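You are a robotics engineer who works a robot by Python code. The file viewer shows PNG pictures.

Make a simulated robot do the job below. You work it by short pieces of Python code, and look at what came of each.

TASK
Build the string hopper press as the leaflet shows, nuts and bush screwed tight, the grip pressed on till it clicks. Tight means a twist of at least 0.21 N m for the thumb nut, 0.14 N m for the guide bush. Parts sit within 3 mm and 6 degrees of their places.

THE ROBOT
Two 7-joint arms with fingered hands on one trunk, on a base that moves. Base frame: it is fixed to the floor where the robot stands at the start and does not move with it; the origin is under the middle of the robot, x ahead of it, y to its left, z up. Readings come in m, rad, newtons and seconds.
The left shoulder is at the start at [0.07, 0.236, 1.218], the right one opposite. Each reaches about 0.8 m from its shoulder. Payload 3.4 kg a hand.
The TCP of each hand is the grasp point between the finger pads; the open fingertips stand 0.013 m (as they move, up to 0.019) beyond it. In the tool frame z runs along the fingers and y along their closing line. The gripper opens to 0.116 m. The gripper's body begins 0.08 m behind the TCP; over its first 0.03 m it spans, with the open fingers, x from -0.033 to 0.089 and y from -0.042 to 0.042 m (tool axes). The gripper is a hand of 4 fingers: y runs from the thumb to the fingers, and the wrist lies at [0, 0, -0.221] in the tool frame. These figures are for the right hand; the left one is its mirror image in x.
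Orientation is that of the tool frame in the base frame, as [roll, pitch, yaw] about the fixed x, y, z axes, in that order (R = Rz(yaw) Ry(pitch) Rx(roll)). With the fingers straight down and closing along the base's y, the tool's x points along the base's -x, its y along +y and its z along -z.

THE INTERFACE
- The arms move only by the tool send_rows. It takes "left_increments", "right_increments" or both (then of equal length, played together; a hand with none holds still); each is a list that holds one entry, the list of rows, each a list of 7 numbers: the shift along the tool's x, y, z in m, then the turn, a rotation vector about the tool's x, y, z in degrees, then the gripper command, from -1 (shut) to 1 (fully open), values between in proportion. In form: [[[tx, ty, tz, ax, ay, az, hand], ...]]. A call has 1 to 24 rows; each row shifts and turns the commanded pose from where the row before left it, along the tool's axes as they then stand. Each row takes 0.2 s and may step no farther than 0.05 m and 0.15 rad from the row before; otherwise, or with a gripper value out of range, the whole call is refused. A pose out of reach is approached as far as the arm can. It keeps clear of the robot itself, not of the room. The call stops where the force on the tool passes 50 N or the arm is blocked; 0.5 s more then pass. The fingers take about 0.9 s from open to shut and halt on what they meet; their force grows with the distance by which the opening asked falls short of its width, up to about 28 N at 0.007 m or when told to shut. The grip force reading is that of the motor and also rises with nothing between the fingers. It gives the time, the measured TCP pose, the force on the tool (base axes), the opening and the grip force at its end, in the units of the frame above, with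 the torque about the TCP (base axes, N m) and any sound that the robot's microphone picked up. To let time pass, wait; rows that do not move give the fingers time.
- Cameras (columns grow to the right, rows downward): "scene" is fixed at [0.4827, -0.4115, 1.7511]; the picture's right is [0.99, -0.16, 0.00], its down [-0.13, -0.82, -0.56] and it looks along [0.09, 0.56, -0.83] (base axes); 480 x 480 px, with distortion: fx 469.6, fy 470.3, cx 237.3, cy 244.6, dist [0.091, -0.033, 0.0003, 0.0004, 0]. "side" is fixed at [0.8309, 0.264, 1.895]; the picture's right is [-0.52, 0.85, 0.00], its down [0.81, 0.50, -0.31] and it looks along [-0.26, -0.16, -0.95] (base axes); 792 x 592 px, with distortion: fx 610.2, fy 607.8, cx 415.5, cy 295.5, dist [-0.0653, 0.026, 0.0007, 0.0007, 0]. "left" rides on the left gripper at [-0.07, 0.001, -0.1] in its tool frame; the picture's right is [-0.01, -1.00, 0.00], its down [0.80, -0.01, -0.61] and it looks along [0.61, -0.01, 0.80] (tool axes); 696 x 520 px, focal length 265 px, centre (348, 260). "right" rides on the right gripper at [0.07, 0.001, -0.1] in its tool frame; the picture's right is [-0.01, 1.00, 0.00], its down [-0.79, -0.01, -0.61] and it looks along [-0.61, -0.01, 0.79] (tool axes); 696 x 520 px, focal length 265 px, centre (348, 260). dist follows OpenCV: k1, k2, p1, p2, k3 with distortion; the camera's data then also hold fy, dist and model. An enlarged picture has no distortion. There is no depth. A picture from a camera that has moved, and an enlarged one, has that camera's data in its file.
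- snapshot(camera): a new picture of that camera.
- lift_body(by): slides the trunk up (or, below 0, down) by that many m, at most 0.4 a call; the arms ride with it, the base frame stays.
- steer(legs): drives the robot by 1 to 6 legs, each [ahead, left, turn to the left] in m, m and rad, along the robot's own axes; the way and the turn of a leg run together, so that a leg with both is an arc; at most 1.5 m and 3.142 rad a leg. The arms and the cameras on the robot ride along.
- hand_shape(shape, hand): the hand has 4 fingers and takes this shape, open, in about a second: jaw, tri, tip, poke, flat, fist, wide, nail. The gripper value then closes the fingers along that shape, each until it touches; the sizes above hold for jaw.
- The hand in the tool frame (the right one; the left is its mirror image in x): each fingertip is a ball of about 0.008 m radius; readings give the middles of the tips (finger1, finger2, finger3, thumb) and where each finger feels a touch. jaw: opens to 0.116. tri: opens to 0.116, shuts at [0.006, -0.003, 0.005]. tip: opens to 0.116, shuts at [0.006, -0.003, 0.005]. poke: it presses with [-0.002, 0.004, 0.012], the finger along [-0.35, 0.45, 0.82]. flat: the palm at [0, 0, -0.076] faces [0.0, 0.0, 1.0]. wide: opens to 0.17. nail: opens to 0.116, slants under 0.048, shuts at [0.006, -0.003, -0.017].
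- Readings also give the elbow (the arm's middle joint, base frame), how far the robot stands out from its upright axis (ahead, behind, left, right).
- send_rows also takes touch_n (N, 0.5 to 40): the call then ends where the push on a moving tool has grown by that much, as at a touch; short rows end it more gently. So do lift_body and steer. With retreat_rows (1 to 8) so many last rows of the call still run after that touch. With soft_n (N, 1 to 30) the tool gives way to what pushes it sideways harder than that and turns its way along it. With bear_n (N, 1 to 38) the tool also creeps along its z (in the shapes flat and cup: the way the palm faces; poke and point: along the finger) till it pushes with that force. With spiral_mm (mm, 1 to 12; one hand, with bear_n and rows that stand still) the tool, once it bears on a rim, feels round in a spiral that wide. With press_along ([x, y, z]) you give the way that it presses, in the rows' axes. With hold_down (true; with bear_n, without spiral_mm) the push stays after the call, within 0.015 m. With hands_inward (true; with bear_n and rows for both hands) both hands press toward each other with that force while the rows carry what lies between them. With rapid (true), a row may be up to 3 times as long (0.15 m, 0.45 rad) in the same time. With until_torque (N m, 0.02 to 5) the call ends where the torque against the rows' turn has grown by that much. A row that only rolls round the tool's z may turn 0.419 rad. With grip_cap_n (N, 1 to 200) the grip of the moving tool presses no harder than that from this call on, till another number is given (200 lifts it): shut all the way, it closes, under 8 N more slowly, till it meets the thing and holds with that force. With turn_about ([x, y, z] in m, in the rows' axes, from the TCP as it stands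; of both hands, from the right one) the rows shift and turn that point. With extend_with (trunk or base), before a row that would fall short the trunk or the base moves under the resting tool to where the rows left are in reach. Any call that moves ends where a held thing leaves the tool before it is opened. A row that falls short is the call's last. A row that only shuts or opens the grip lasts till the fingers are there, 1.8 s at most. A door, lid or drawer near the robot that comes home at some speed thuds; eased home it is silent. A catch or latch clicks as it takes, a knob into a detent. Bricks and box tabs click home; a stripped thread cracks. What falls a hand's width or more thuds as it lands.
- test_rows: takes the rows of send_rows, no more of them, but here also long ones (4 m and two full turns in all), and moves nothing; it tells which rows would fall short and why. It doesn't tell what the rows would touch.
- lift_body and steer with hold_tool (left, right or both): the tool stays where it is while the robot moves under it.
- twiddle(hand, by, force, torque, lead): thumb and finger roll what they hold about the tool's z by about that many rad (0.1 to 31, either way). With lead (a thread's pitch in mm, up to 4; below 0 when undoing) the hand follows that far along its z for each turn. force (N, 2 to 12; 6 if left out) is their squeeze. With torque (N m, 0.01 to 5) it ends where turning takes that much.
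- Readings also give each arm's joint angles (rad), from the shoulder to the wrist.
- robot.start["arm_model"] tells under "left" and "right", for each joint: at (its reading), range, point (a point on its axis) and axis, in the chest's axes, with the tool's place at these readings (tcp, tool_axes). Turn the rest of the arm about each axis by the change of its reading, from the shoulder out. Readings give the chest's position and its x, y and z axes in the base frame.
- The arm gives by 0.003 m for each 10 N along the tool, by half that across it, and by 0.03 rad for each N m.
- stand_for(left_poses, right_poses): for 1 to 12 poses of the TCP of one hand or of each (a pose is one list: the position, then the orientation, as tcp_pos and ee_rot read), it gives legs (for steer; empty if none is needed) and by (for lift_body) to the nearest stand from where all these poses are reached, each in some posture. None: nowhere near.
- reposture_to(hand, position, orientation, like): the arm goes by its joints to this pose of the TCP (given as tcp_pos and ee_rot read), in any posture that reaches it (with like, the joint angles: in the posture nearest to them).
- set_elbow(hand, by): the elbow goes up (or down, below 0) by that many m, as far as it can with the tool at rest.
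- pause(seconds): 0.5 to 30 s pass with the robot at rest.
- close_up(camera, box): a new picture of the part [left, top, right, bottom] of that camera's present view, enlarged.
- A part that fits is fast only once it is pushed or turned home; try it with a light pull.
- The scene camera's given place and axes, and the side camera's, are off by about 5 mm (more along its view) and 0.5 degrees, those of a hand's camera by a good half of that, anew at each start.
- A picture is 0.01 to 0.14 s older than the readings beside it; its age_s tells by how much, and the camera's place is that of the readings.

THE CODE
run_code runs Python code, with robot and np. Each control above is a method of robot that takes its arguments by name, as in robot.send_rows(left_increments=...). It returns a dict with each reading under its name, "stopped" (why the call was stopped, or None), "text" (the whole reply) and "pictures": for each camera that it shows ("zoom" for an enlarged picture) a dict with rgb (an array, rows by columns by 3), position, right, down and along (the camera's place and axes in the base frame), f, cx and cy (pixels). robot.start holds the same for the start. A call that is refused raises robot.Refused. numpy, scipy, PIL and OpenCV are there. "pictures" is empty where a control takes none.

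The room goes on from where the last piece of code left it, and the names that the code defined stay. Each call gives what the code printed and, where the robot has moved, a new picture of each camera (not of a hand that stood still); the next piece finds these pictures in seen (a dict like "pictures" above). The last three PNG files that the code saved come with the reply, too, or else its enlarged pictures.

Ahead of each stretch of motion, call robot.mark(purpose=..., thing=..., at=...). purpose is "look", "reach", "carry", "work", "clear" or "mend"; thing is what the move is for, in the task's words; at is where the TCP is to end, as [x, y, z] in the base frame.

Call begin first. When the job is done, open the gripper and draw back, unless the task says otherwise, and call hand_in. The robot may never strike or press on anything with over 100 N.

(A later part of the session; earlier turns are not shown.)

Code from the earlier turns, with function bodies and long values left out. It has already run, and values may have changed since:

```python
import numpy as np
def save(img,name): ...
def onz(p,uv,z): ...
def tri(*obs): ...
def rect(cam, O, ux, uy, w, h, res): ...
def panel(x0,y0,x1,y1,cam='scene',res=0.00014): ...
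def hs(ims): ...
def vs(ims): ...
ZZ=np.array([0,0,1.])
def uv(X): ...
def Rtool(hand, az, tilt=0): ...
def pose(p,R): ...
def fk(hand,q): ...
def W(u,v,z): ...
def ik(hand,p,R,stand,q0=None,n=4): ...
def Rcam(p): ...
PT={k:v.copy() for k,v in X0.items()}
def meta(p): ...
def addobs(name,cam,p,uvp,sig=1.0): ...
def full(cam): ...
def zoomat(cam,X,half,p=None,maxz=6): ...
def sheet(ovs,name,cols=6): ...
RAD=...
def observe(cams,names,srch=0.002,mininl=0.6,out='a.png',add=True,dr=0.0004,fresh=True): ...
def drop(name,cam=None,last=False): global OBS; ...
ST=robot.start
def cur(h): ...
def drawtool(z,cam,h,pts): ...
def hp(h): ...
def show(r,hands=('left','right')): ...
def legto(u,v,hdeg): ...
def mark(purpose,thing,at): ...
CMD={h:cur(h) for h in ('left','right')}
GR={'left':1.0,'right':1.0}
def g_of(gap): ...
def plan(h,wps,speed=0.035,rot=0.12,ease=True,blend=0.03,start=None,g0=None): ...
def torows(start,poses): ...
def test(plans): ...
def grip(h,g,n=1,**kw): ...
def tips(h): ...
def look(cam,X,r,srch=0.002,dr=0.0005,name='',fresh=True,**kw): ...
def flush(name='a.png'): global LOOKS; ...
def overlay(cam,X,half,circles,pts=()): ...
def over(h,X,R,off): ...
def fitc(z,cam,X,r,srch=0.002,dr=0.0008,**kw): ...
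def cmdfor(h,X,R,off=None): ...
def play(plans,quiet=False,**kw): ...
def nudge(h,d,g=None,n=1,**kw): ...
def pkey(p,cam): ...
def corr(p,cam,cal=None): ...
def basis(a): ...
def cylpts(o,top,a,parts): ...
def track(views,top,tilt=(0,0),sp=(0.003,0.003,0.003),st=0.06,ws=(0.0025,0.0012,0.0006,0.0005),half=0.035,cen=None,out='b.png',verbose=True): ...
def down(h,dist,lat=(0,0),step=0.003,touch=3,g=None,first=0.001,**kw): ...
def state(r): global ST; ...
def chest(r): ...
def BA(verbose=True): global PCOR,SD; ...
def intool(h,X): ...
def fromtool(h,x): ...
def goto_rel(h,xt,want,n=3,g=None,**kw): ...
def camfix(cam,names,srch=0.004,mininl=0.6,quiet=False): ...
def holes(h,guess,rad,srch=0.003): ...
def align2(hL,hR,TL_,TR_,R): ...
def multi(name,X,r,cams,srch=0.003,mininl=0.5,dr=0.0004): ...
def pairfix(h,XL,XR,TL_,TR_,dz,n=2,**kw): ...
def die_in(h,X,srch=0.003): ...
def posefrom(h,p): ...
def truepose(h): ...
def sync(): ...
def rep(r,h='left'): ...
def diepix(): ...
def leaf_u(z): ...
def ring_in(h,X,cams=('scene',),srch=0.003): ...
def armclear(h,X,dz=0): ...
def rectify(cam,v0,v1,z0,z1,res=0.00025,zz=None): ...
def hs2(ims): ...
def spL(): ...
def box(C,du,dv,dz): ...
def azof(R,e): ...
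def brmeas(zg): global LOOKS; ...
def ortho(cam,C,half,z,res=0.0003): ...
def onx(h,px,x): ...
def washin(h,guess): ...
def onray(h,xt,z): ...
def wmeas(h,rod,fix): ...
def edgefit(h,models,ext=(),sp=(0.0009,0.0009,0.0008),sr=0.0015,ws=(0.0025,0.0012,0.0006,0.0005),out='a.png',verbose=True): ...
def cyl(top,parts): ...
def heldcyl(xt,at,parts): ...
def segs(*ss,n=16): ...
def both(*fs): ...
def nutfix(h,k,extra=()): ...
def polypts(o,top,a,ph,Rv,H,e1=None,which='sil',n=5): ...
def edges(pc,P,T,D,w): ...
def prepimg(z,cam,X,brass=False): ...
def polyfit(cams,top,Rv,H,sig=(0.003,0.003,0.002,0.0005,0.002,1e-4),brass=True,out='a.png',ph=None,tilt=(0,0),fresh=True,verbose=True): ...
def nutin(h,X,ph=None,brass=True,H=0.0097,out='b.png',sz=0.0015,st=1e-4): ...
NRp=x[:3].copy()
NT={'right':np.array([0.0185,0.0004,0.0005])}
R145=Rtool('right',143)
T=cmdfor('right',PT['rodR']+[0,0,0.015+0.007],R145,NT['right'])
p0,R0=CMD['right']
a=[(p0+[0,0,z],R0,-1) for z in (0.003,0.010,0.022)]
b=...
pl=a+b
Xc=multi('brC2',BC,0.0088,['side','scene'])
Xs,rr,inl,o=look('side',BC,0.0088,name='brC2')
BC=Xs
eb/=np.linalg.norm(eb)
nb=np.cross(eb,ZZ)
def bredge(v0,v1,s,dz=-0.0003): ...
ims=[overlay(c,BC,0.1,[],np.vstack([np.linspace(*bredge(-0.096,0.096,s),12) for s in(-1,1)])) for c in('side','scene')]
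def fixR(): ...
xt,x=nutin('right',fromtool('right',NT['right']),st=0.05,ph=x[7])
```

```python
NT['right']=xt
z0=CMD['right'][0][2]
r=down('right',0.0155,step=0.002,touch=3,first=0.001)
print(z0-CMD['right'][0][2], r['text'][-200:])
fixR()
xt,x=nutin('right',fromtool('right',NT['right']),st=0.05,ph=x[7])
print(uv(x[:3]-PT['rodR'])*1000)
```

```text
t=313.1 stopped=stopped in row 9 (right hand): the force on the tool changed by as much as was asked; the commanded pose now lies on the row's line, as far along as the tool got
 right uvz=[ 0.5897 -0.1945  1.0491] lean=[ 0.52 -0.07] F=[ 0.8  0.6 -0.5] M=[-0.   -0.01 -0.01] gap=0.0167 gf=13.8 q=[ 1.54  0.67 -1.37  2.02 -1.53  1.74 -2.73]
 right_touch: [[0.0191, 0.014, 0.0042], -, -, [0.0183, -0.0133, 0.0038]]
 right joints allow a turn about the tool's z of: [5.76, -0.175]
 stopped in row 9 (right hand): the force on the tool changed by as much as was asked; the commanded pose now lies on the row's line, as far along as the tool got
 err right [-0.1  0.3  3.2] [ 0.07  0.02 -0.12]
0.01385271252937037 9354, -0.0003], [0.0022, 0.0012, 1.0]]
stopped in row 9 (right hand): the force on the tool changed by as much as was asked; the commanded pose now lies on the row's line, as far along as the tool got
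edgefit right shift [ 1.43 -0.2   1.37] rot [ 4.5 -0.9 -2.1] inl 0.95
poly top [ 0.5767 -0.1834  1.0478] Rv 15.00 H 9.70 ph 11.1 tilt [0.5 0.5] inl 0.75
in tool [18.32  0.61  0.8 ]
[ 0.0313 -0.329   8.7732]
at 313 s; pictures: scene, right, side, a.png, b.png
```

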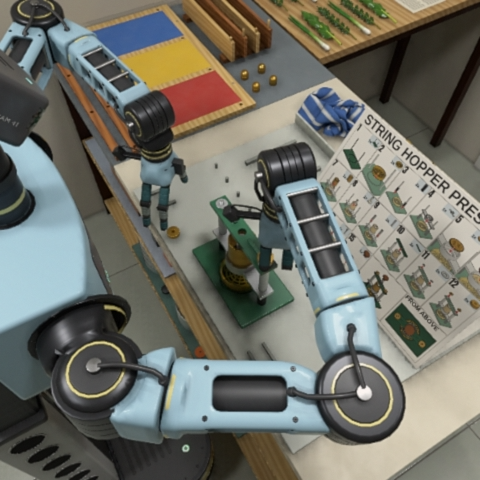

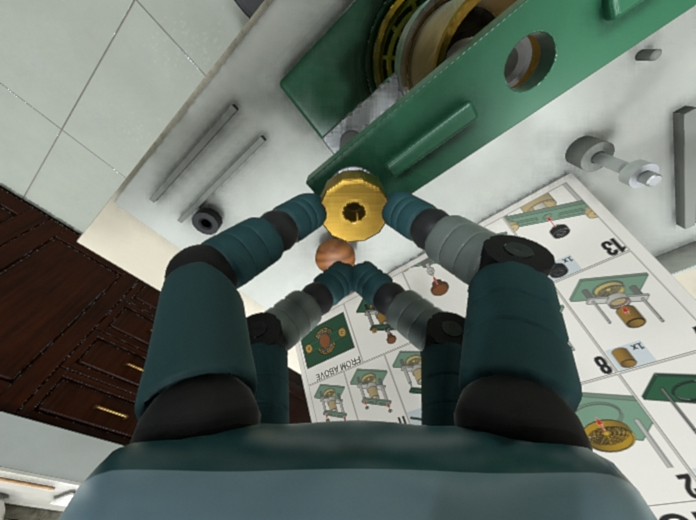

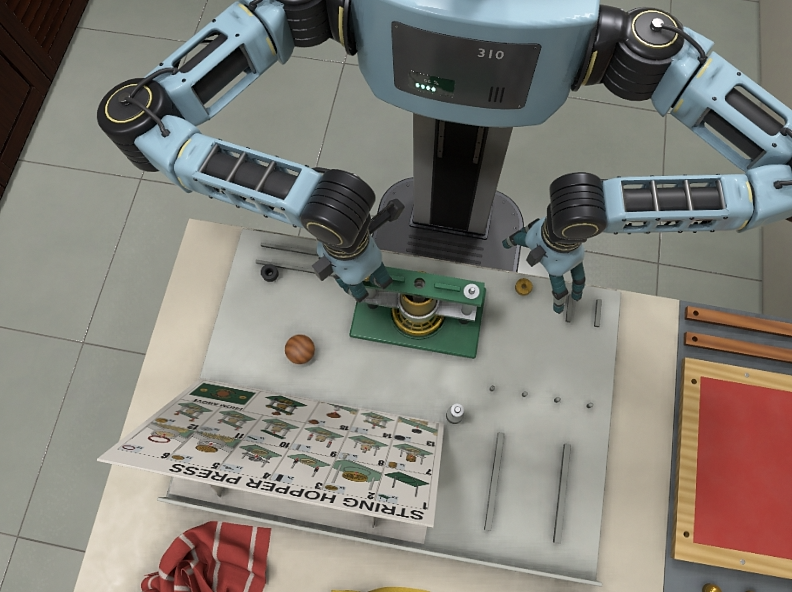

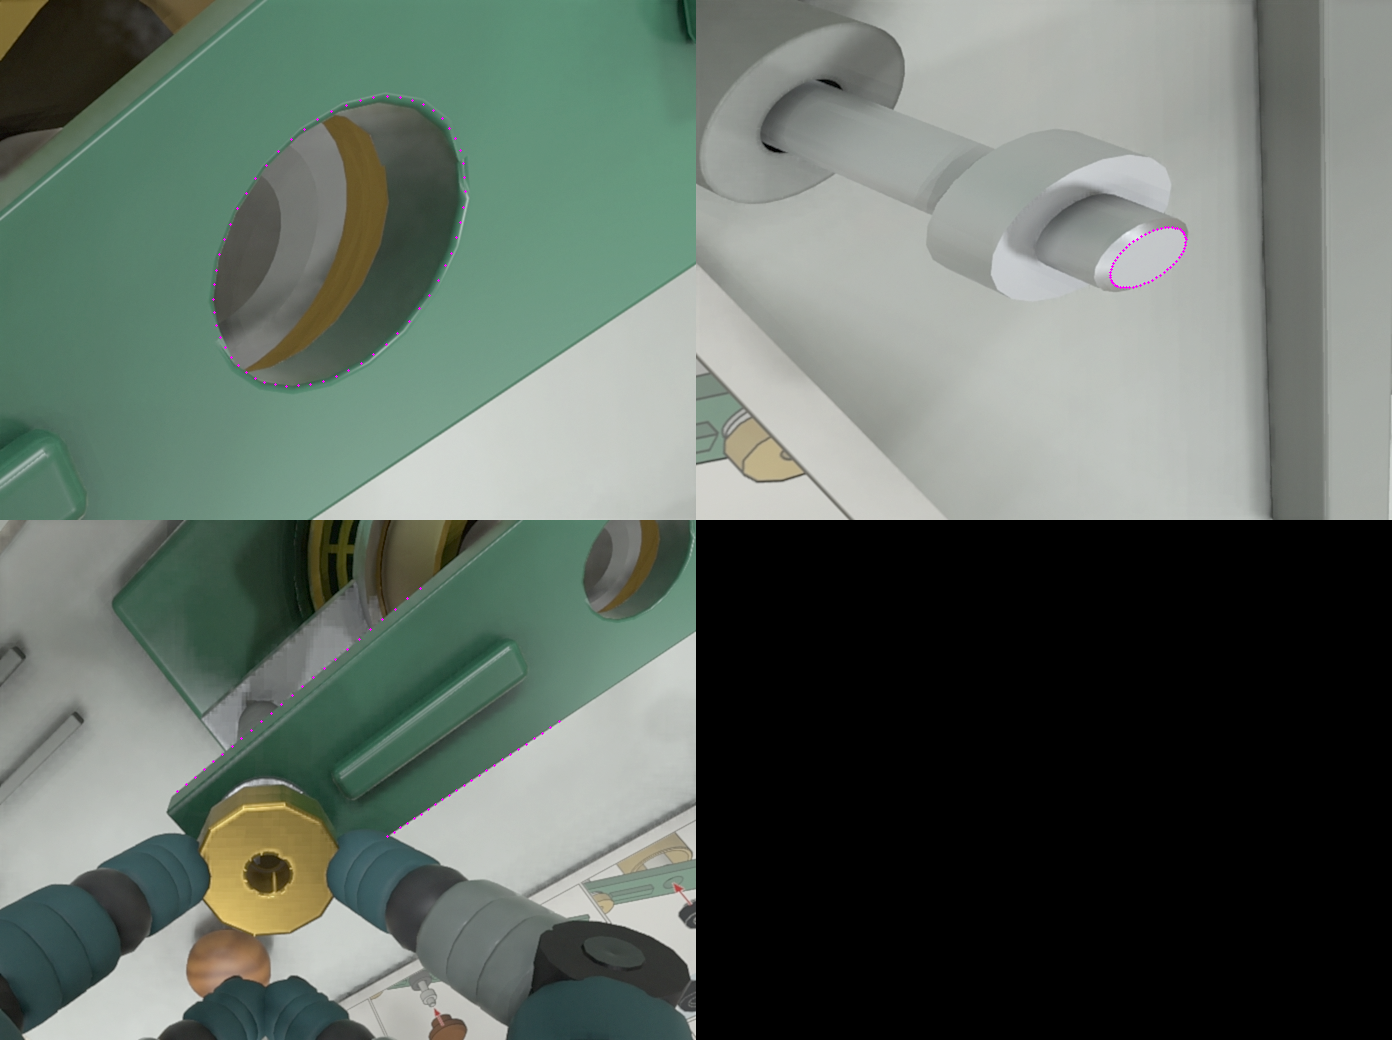

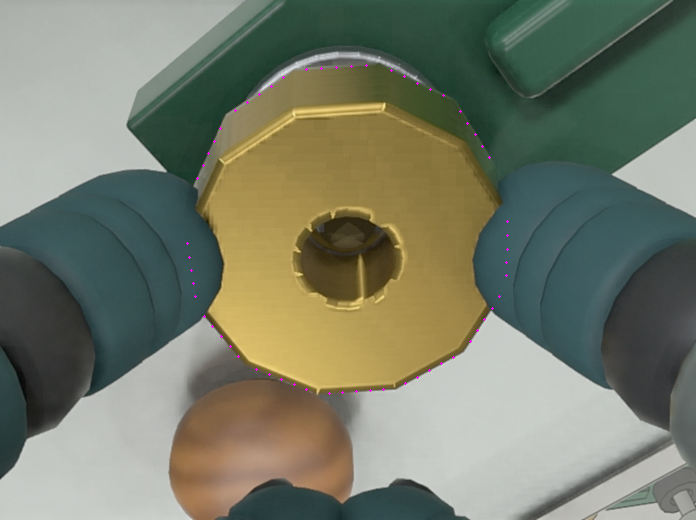

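```python
mark('work','thumb nut',CMD['right'][0]-[0,0,0.0045])
ph0=x[7]
r=state(robot.twiddle(hand='right',by=3.0,force=8,torque=0.3,lead=1.25));sync()
show(r,['right']);print(r['text'][-700:]);print(ST['right_fingertips'])
print({k:v for k,v in r.items() if not k.startswith(('left','right')) and k not in('text','pictures')})
```

```text
t=322.9 stopped=None
 right uvz=[ 0.592  -0.1819  1.0497] lean=[ 0.15 -0.32] F=[-7.4 -7.2  0.2] M=[-0.06  0.07  0.15] gap=0.0271 gf=0.1 q=[ 1.44  0.59 -1.26  1.97 -1.59  1.84  0.28]
 left_mean force: [-0.02, 0.27, 0.12]
 right_mean force: [-5.67, -6.71, 1.71]
 right_touch: [-, [-0.0173, 0.0219, 0.0057], -, -]
 fingers rolled: 3.002
 strokes: 2
5.67, -6.71, 1.71]
right_moment: [-0.08, 0.04, 0.15]
right_finger_gap: 0.0271
right_grasp_force: 0.1
right_shape: tip
right_fingertips: [[0.0187, 0.0218, 0.0055], [-0.0193, 0.0272, 0.0063], [-0.018, -0.0209, 0.0034], [0.0188, -0.0212, 0.0036]]
right_touch: [-, [-0.0173, 0.0219, 0.0057], -, -]
right_joint angles: [1.442, 0.586, -1.264, 1.97, -1.587, 1.836, 0.284]
right_elbow: [0.6294, -0.2475, 1.1951]
trunk travel left (down, up): [-0.727, 0.213]
robot x, y, heading: [0.2092, -0.0183, 0.363]
stands out: [0.49, 0.263, 0.529, 0.433]
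chest position: [0.2118, -0.0169, 1.2169]
chest axes: [[0.9355, 0.3533, -0.0008], [-0.3533, 0.9355, 0.0014], [0.0012, -0.001, 1.0]]
fingers rolled: 3.002
strokes: 2
[[0.0187, 0.0218, 0.0055], [-0.0193, 0.0272, 0.0063], [-0.018, -0.0209, 0.0034], [0.0188, -0.0212, 0.0036]]
{'stopped': None, 'time': 322.9, 'trunk travel left (down, up)': [-0.727, 0.213], 'robot x, y, heading': [0.2092, -0.0183, 0.363], 'stands out': [0.49, 0.263, 0.529, 0.433], 'chest position': [0.2118, -0.0169, 1.2169], 'chest axes': [[0.9355, 0.3533, -0.0008], [-0.3533, 0.9355, 0.0014], [0.0012, -0.001, 1.0]], 'fingers rolled': 3.002, 'strokes': 2}
at 323 s; pictures: scene, right, side
```

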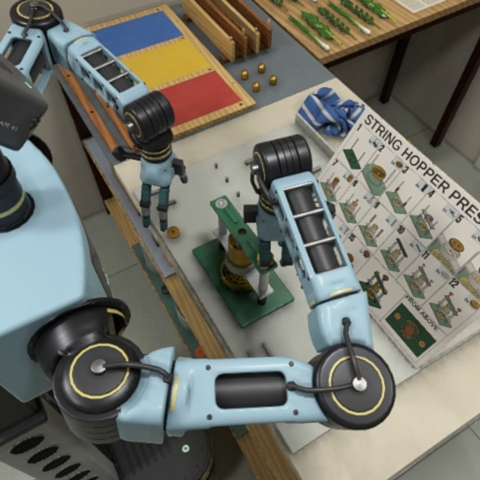

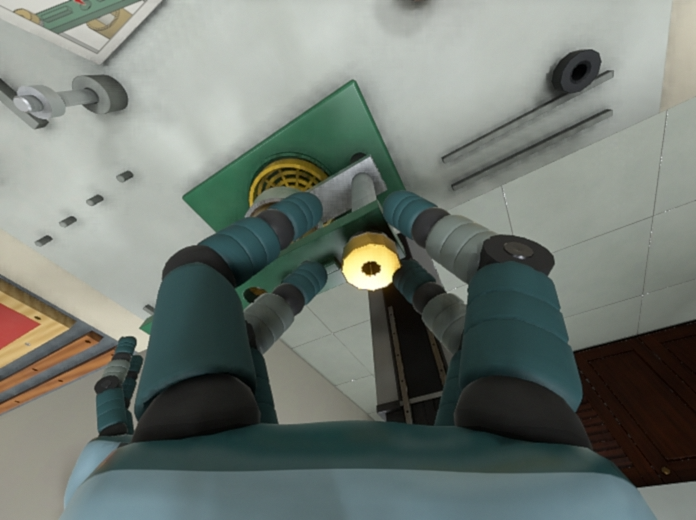

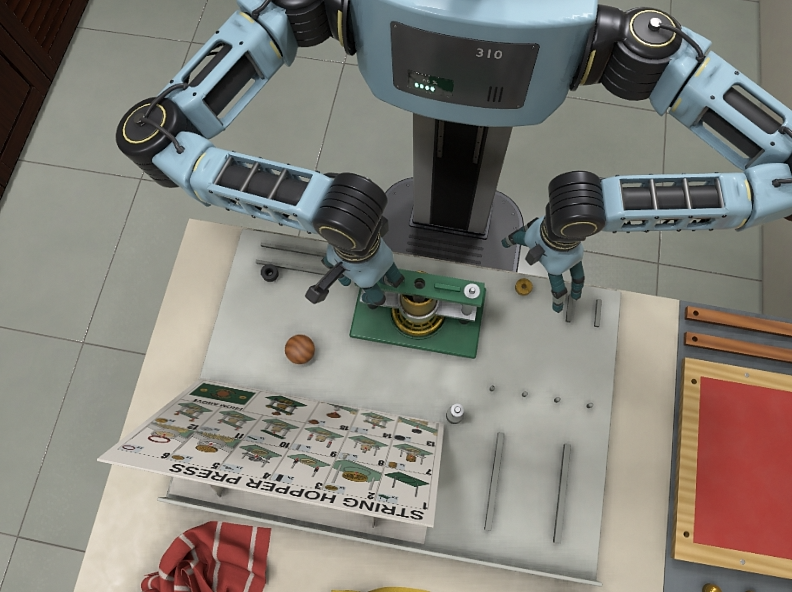

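```python
GR['right']=g_of(0.03)
mark('mend','thumb nut',CMD['right'][0])
r=grip('right',g_of(0.062))
LOOKS=[]
for k in ['rodL','brC2']:
    multi(k,PT[k],RAD[k],['side','scene'])
flush('a.png')
full('right')
x=polyfit(['right'],PT['rodR']+[0,0,0.0085],0.015,0.0097,sig=(0.003,0.003,0.0015,0.00003,0.0003,0.05),out='b.png')
print(intool('right',x[:3]),np.degrees(ph0)%30)
save(hs([overlay('scene',PT['rodR'],0.03,[]),overlay('left',PT['rodR'],0.04,[])]),'c.png')
```

```text
t=324.9 stopped=None
 right uvz=[ 0.5927 -0.1804  1.0498] lean=[ 0.1  -0.42] F=[ 0.3 -0.2  0.4] M=[-0.01  0.05 -0.01] gap=0.06 gf=0.0 q=[ 1.44  0.59 -1.26  1.98 -1.59  1.83  0.29]
 left_mean force: [0.03, -0.22, -0.04]
 right_mean force: [-1.26, -3.91, -0.29]
 right joints allow a turn about the tool's z of: [2.618, -3.142]
 err right [ 1.   1.6 -0.6] [ 0.07  0.19 -0.1 ]
   rodL side [ 0.576  -0.0233  1.039 ] 2.98 1.0
   rodL scene [ 0.5761 -0.0233  1.039 ] 3.02 0.79
  rodL tri [ 0.576  -0.0234  1.0391] [0.0, 0.0]
   brC2 side [ 0.5767 -0.1024  1.0263] 8.75 0.91
   brC2 scene [ 0.5767 -0.1025  1.0263] 8.61 0.91
  brC2 tri [ 0.5767 -0.1024  1.0262] [0.0001, 0.0001]
poly top [ 0.5753 -0.1834  1.0472] Rv 15.00 H 9.75 ph 7.9 tilt [1.1 0. ] inl 0.78
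[-0.0129  0.0109  0.0022] 11.126467545841896
Traceback (most recent call last):
  File "code162", line 11, in <module>
    save(hs([overlay('scene',PT['rodR'],0.03,[]),overlay('left',PT['rodR'],0.04,[])]),'c.png')
                                                 ~~~~~~~^^^^^^^^^^^^^^^^^^^^^^^^^^^
  File "code24", line 9, in overlay
    z=zoomat(cam,X,half,full(cam));pc=corr(z,cam);im=z['rgb'].copy()
                                      ~~~~^^^^^^^
  File "code34", line 5, in corr
    c=(CAL[cam] if cal is None else cal)+TMP.get(pkey(p,cam),0)
                                                 ~~~~^^^^^^^
  File "code34", line 3, in pkey
    def pkey(p,cam): return (cam,)+tuple(np.round(p['position'],5))+tuple(np.round(p['along'],4))
                                                  ~^^^^^^^^^^^^
TypeError: 'NoneType' object is not subscriptable
at 325 s; pictures: scene, right, side, a.png, b.png
```

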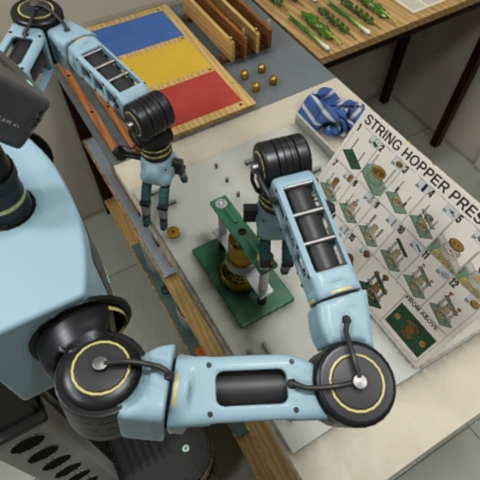

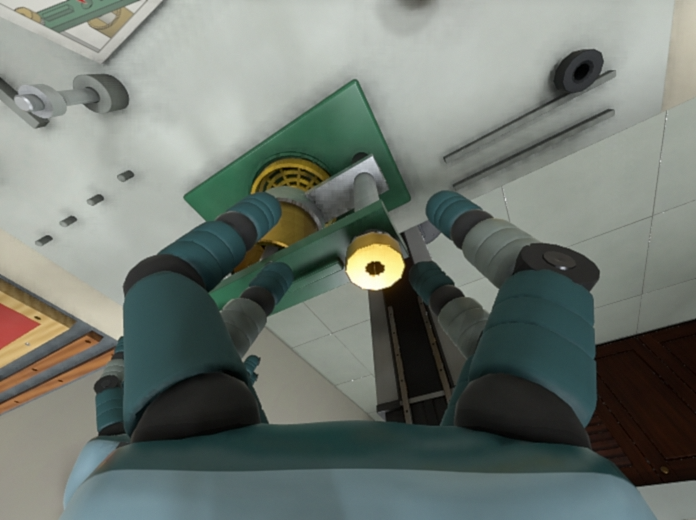

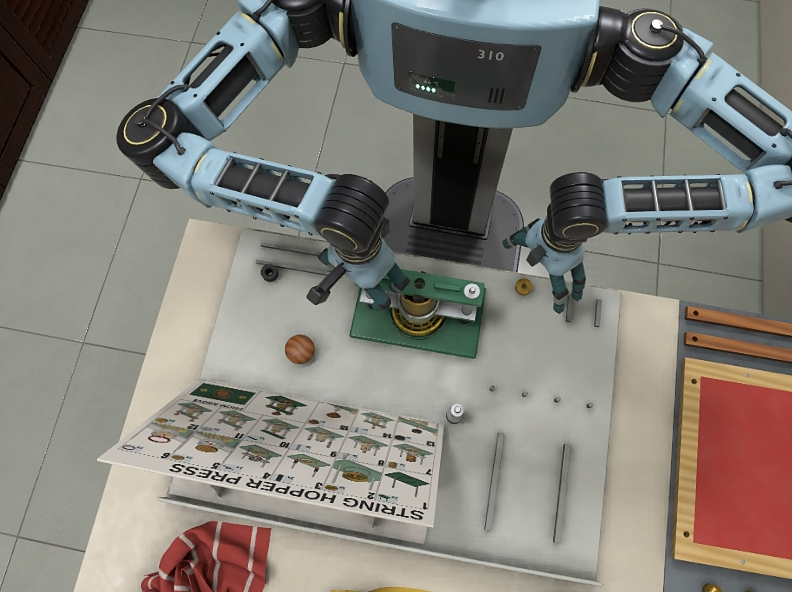

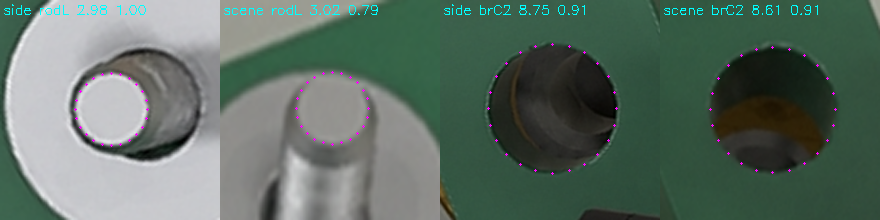

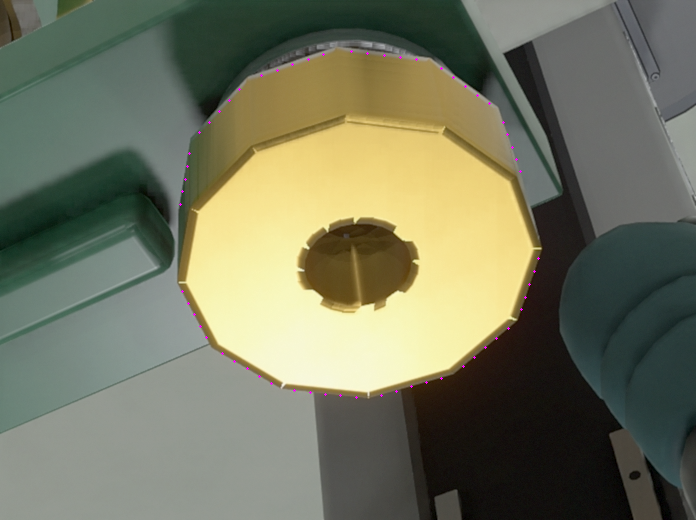

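```python
PT['rodL']=PT['rodL']+W(0.0002,0,0);BC=W(0.5767,-0.1024,1.0263);PT['brC2']=BC
xt=intool('right',x[:3])
mark('reach','thumb nut',CMD['right'][0]+CMD['right'][1]@(xt-[0.0187,0,0.001]))
p,R=CMD['right'];d=R@(xt-[0.0187,0,0.001]);dy=R[:,1]*(xt[1])
pl=[(p+dy*min(1,2*a)+(d-dy)*a,R,g_of(gp_)) for a,gp_ in((0.2,0.058),(0.5,0.053),(0.8,0.048),(0.95,0.044),(1,0.042))]
r=play({'right':pl})
xt,x=nutin('right',PT['rodR']+[0,0,0.0082],ph=x[7]);print(ST['right_fingertips'])
```

```text
t=326.3 stopped=None
 right uvz=[ 0.5615 -0.172   1.0475] lean=[ 0.15 -0.32] F=[0.1 0.4 1.2] M=[-0.01 -0.02  0.01] gap=0.0423 gf=0.1 q=[ 1.54  0.61 -1.35  2.08 -1.5   1.76  0.39]
 right joints allow a turn about the tool's z of: [2.618, -3.316]
 err right [ 2.6  2.4 -0.6] [ 0.09  0.12 -0.13]
poly top [ 0.5749 -0.1823  1.047 ] Rv 15.00 H 9.66 ph 7.7 tilt [0. 0.] inl 1.00
in tool [17.6   2.88 -0.06]
[[0.0195, 0.0276, 0.0042], [-0.0186, 0.0275, 0.0044], [-0.0191, -0.0276, 0.0041], [0.0189, -0.0293, 0.0035]]
at 326 s; pictures: scene, right, side, b.png
```

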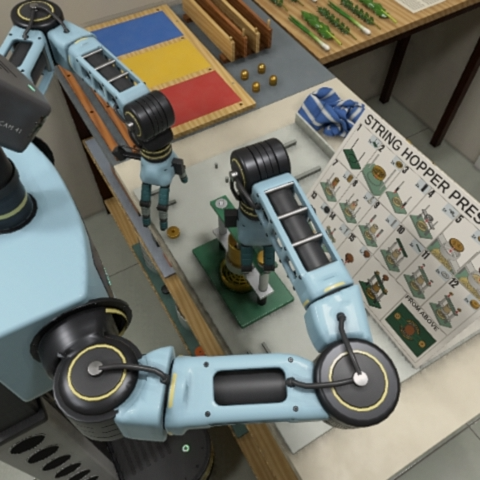

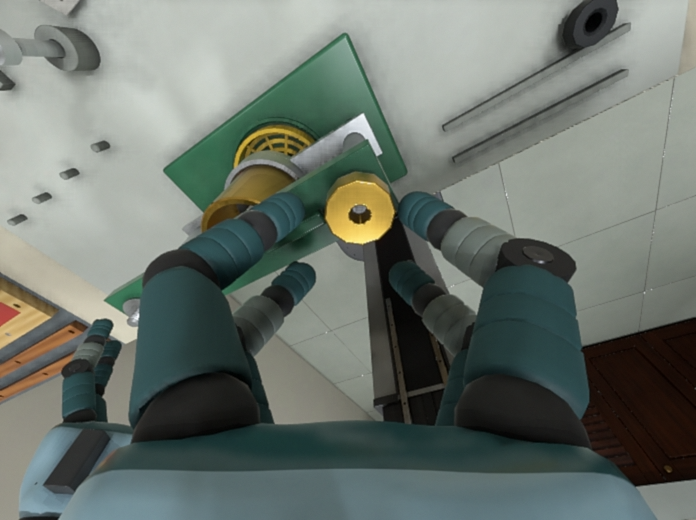

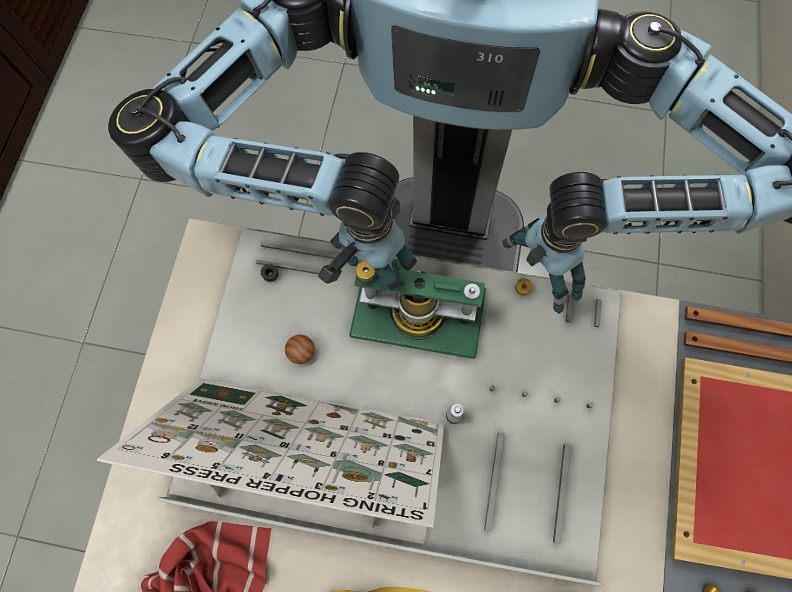

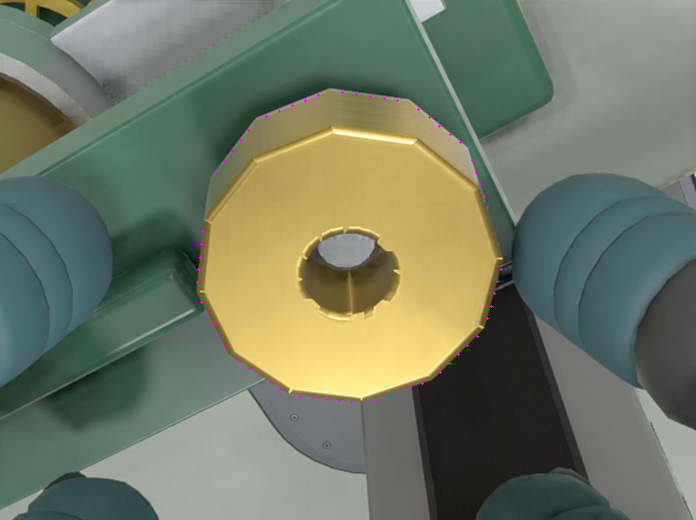

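```python
def roll(h,ang,about,step=0.3,dz=0,g=None,ease=True,**kw):
    g0=GR[h];g=g0 if g is None else g
    n=max(1,int(np.ceil(abs(ang)/step+(0.9 if ease else 0)-1e-6)));w=np.ones(n)
    if ease and n>2: w[0]=0.55;w[-1]=0.55
    w/=w.sum()
    rows=[[0,0,float(dz*a),0,0,float(np.degrees(ang*a)),float(g)] for a in w]
    R0=CMD[h][1]
    r=state(robot.send_rows(**{h+'_increments':[rows]},turn_about=[float(about[0]),float(about[1]),0.0],**kw));GR[h]=g;sync()
    return r
def axtorque(h,about):
    F=np.array(ST.get(h+'_mean force',ST[h+'_force']));M=np.array(ST[h+'_moment']);rr=CMD[h][1]@np.array([about[0],about[1],0])
    return M[2]-np.cross(rr,F)[2]
def nstate(h,rod,ph=None,z=None,**kw):
    X=np.r_[PT[rod][:2],fromtool(h,[0.0187 if h=='right' else -0.0187,0,0.001])[2]]
    xt,x=nutin(h,X,ph=ph,**kw);print('  axis torque %.3f'%axtorque(h,xt),'F',uv(np.array(ST[h+'_force'])));return xt,x
r=goto_rel('right',xt,[0.0184,0.0005,0.0006],n=1,g=g_of(0.037),quiet=True,grip_cap_n=14)
r=grip('right',-1,n=5,grip_cap_n=14)
xt,x=nstate('right','rodR',x[7])
mark('work','thumb nut',CMD['right'][0])
r=roll('right',2.4,xt,bear_n=3,until_torque=0.25);show(r,['right'])
xt,x=nstate('right','rodR')
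```

```text
t=329.1 stopped=None
 right uvz=[ 0.5605 -0.1743  1.0478] lean=[ 0.1  -0.42] F=[-0.3 -0.7  0.3] M=[ 0.02  0.03 -0.03] gap=0.016 gf=8.3 q=[ 1.54  0.62 -1.35  2.09 -1.5   1.77  0.39]
 left_mean force: [0.03, 0.03, -0.1]
 right_mean force: [0.23, 0.2, 0.21]
 right_touch: [[0.0205, 0.0149, 0.0043], -, -, [0.0168, -0.0134, 0.0045]]
 right joints allow a turn about the tool's z of: [2.618, -3.316]
 err right [ 0.6 -0.8  0.6] [-0.05  0.12 -0.12]
poly top [ 0.5768 -0.1818  1.0458] Rv 15.00 H 9.72 ph 7.9 tilt [-0. -0.] inl 0.90
in tool [17.81  0.13  0.43]
  axis torque -0.034 F [-0.2539 -0.6523  0.3   ]
Traceback (most recent call last):
  File "code164", line 20, in <module>
    r=roll('right',2.4,xt,bear_n=3,until_torque=0.25);show(r,['right'])
  File "code164", line 8, in roll
    r=state(robot.send_rows(**{h+'_increments':[rows]},turn_about=[float(about[0]),float(about[1]),0.0],**kw));GR[h]=g;sync()
            ~~~~~~~~~~~~~~~^^^^^^^^^^^^^^^^^^^^^^^^^^^^^^^^^^^^^^^^^^^^^^^^^^^^^^^^^^^^^^^^^^^^^^^^^^^^^^^^^^
Refused: row 1 steps farther than a row can; nothing moved
at 329 s; pictures: scene, right, side, b.png
```

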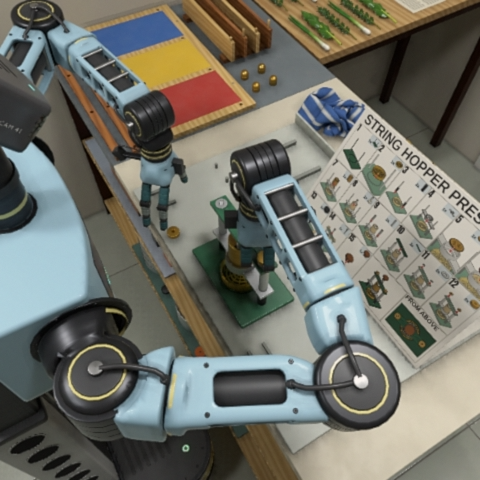

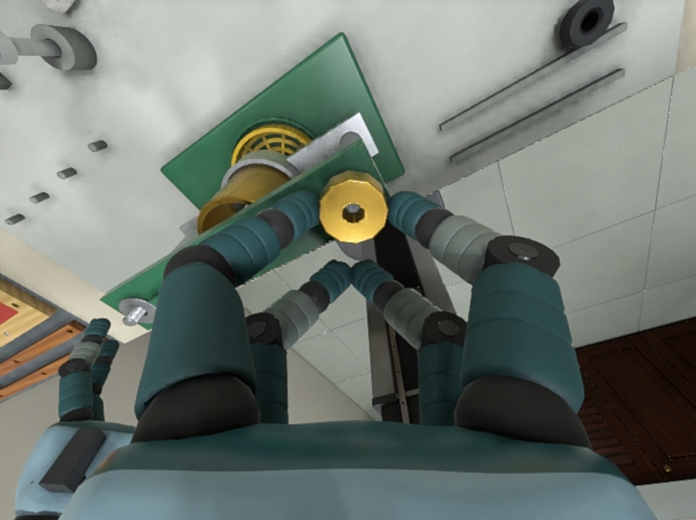

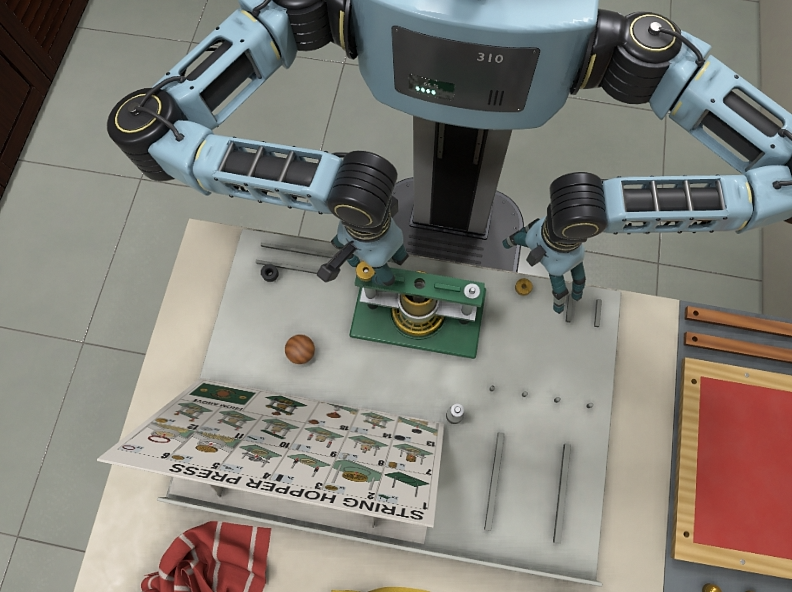

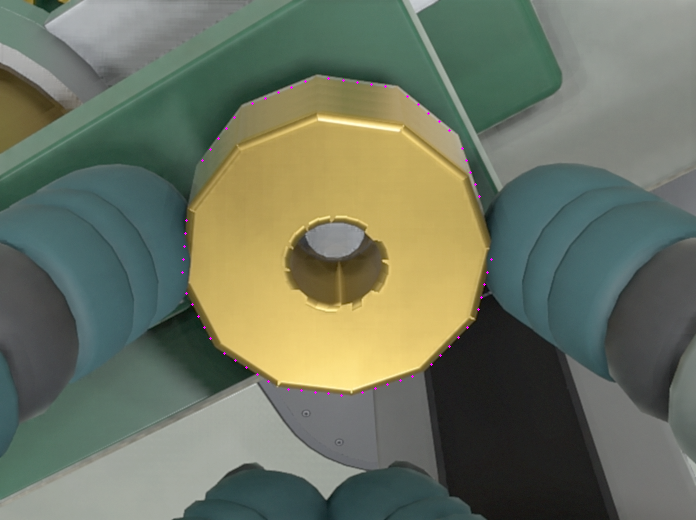

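```python
ph1=x[7]
r=roll('right',2.4,xt,step=0.145,bear_n=3,until_torque=0.25);show(r,['right'])
xt,x=nstate('right','rodR')
```

```text
t=333.2 stopped=None
 right uvz=[ 0.5942 -0.1797  1.0452] lean=[ 0.07 -0.31] F=[ 3.2 -1.5  3.7] M=[-0.02  0.03  0.05] gap=0.0162 gf=13.6 q=[ 1.56  0.61 -1.38  1.97 -1.52  1.75  2.69]
 right_touch: [[0.0188, 0.0134, 0.0047], -, -, [0.0186, -0.0142, 0.0038]]
 right joints allow a turn about the tool's z of: [0.349, -5.585]
poly top [ 0.5771 -0.1824  1.0459] Rv 15.00 H 9.69 ph 27.8 tilt [0. 0.] inl 0.80
in tool [17.76  0.01 -1.27]
  axis torque 0.010 F [ 3.1528 -1.5492  3.7   ]
at 333 s; pictures: scene, right, side, b.png
```

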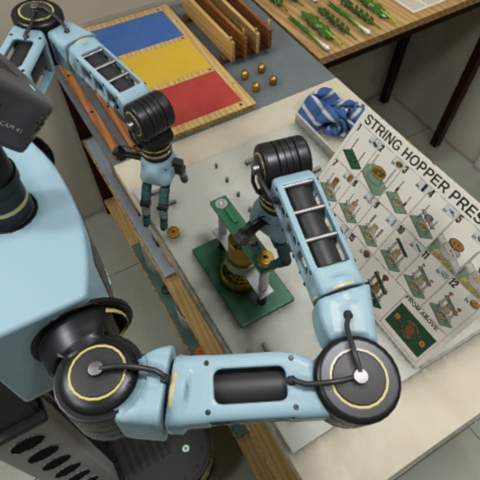

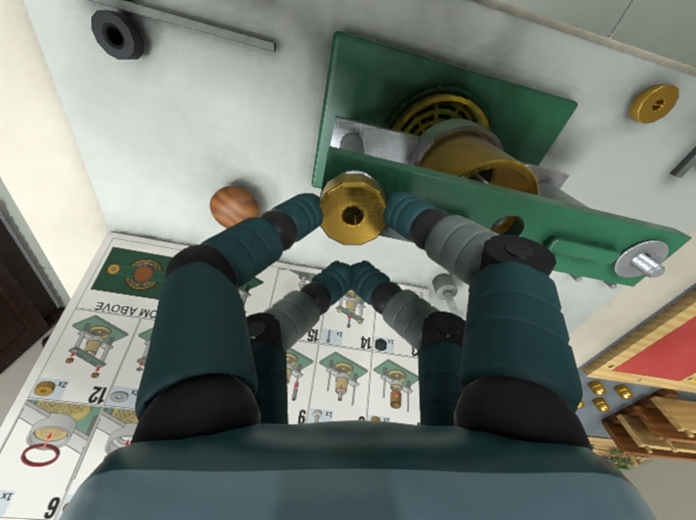

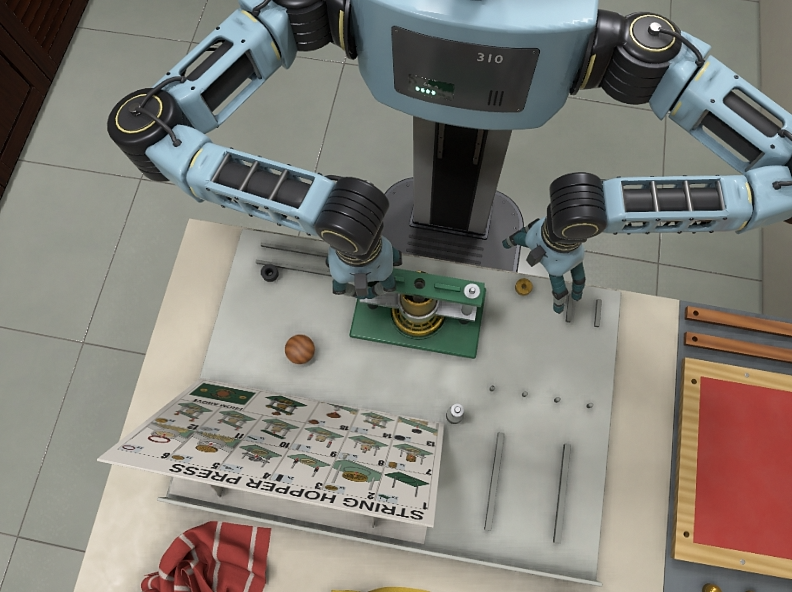

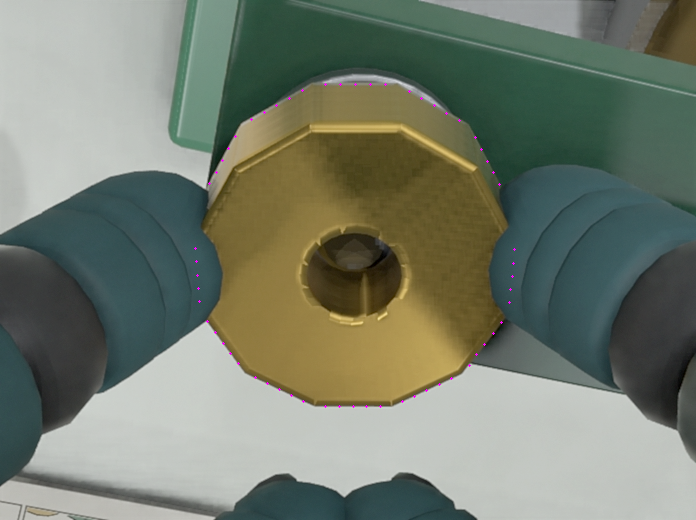

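```python
def nutz(rod,z,cams=('scene',),ph=None,out='c.png',brass=True,H=0.0097):
    x=polyfit(list(cams),np.r_[PT[rod][:2],z],0.015,H,sig=(0.0002,0.0002,0.003,0.00003,0.0002,1e-4),out=out,ph=ph,brass=brass);return x[2]
nutz('rodR',1.046)
edgefit('right',[(PT['rodL'],0.012,cyl(PT['rodL'],[('c',0.003,0,'all')])),
   (BC+eb*-0.05,0.05,segs(bredge(-0.094,-0.01,-1,-0.0097),bredge(-0.094,-0.01,-1,-0.0003),n=24)),
   (BC+eb*0.05,0.05,segs(bredge(0.04,0.094,1),bredge(0.0,0.094,-1,-0.0097),n=24))],out='a.png')
xt,x=nstate('right','rodR',x[7])
pts=[BC+eb*b+nb*a*0.004+[0,0,dz] for a in(-1,1) for b in(0.022,0.061) for dz in(0,0.004)]
save(overlay('right',BC+eb*0.04,0.025,[],pts),'b.png')
```

```text
poly top [ 0.5769 -0.1832  1.0465] Rv 15.00 H 10.02 ph 27.9 tilt [-0.  0.] inl 0.72
edgefit right shift [ 0.31 -3.15 -0.05] rot [ 0.3 12.8 -2.2] inl 0.92
poly top [ 0.5771 -0.1842  1.0457] Rv 15.00 H 9.68 ph 28.0 tilt [0. 0.] inl 0.82
in tool [17.74  0.05 -1.2 ]
  axis torque 0.010 F [ 3.1528 -1.5492  3.7   ]
at 333 s; pictures: c.png, a.png, b.png
```

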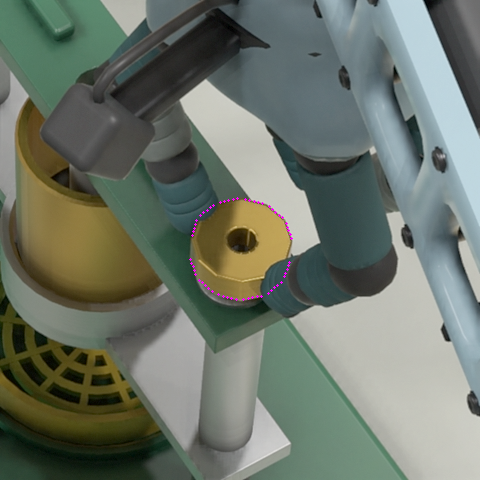

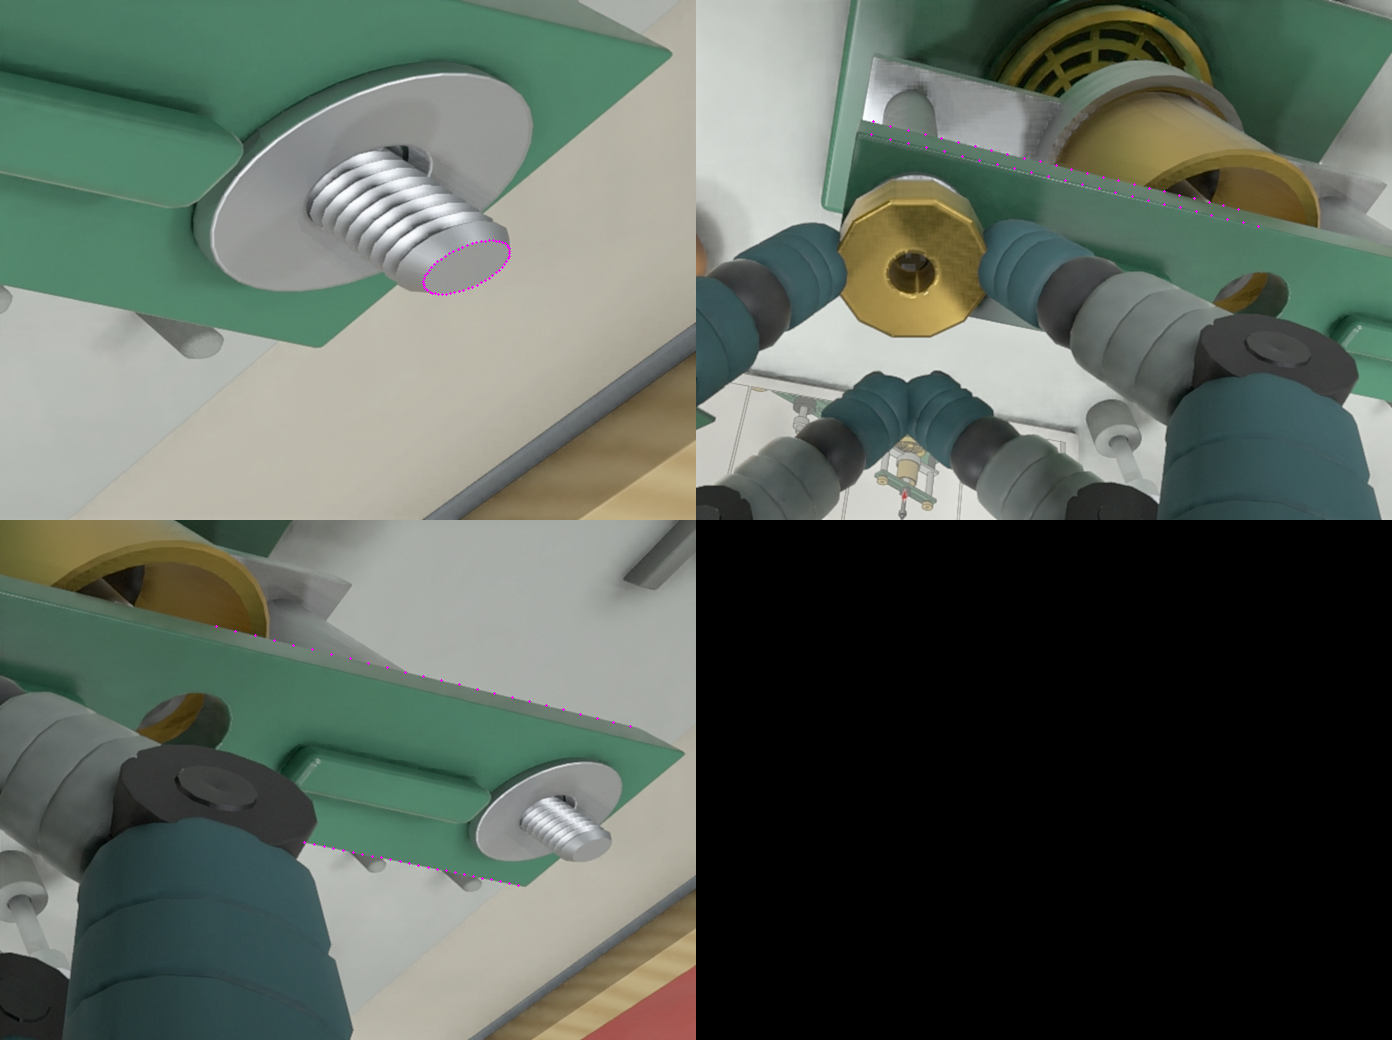

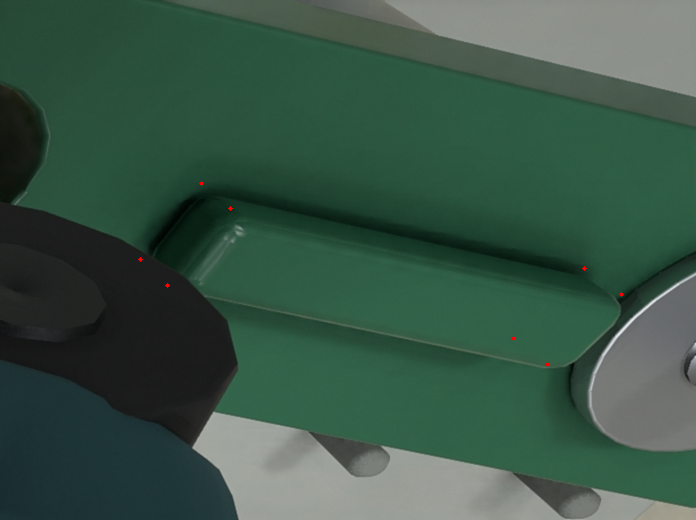

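```python
def rewind(h,ang,about,dz=0,gap=0.046,step=0.36):
    g=g_of(gap);n=int(np.ceil(abs(ang)/step+0.9));w=np.ones(n);w[0]=0.5;w[-1]=0.5;w/=w.sum()
    rows=[[0,0,0,0,0,0,g]]+[[0,0,float(dz*(0.5 if i<2 else 0)),0,0,float(-np.degrees(ang*a)),g] for i,a in enumerate(w)]
    r=state(robot.send_rows(**{h+'_increments':[rows]},turn_about=[float(about[0]),float(about[1]),0.0],rapid=True));GR[h]=g;sync();show(r,[h]);return r
r=rewind('right',5.35,xt,dz=-0.003)
xt,x=nstate('right','rodR',x[7])
```

```text
t=338.8 stopped=None
 right uvz=[ 0.5879 -0.1945  1.0482] lean=[ 0.4  -0.06] F=[-0.6 -0.4 -0.2] M=[0.   0.03 0.  ] gap=0.047 gf=0.2 q=[ 1.52  0.66 -1.33  2.01 -1.52  1.78 -2.68]
 right joints allow a turn about the tool's z of: [5.585, -0.175]
poly top [ 0.5769 -0.1837  1.0452] Rv 15.00 H 9.79 ph 28.0 tilt [0. 0.] inl 0.90
in tool [16.53  0.79  2.19]
  axis torque -0.012 F [-0.5904 -0.414  -0.2   ]
at 339 s; pictures: scene, right, side, b.png
```

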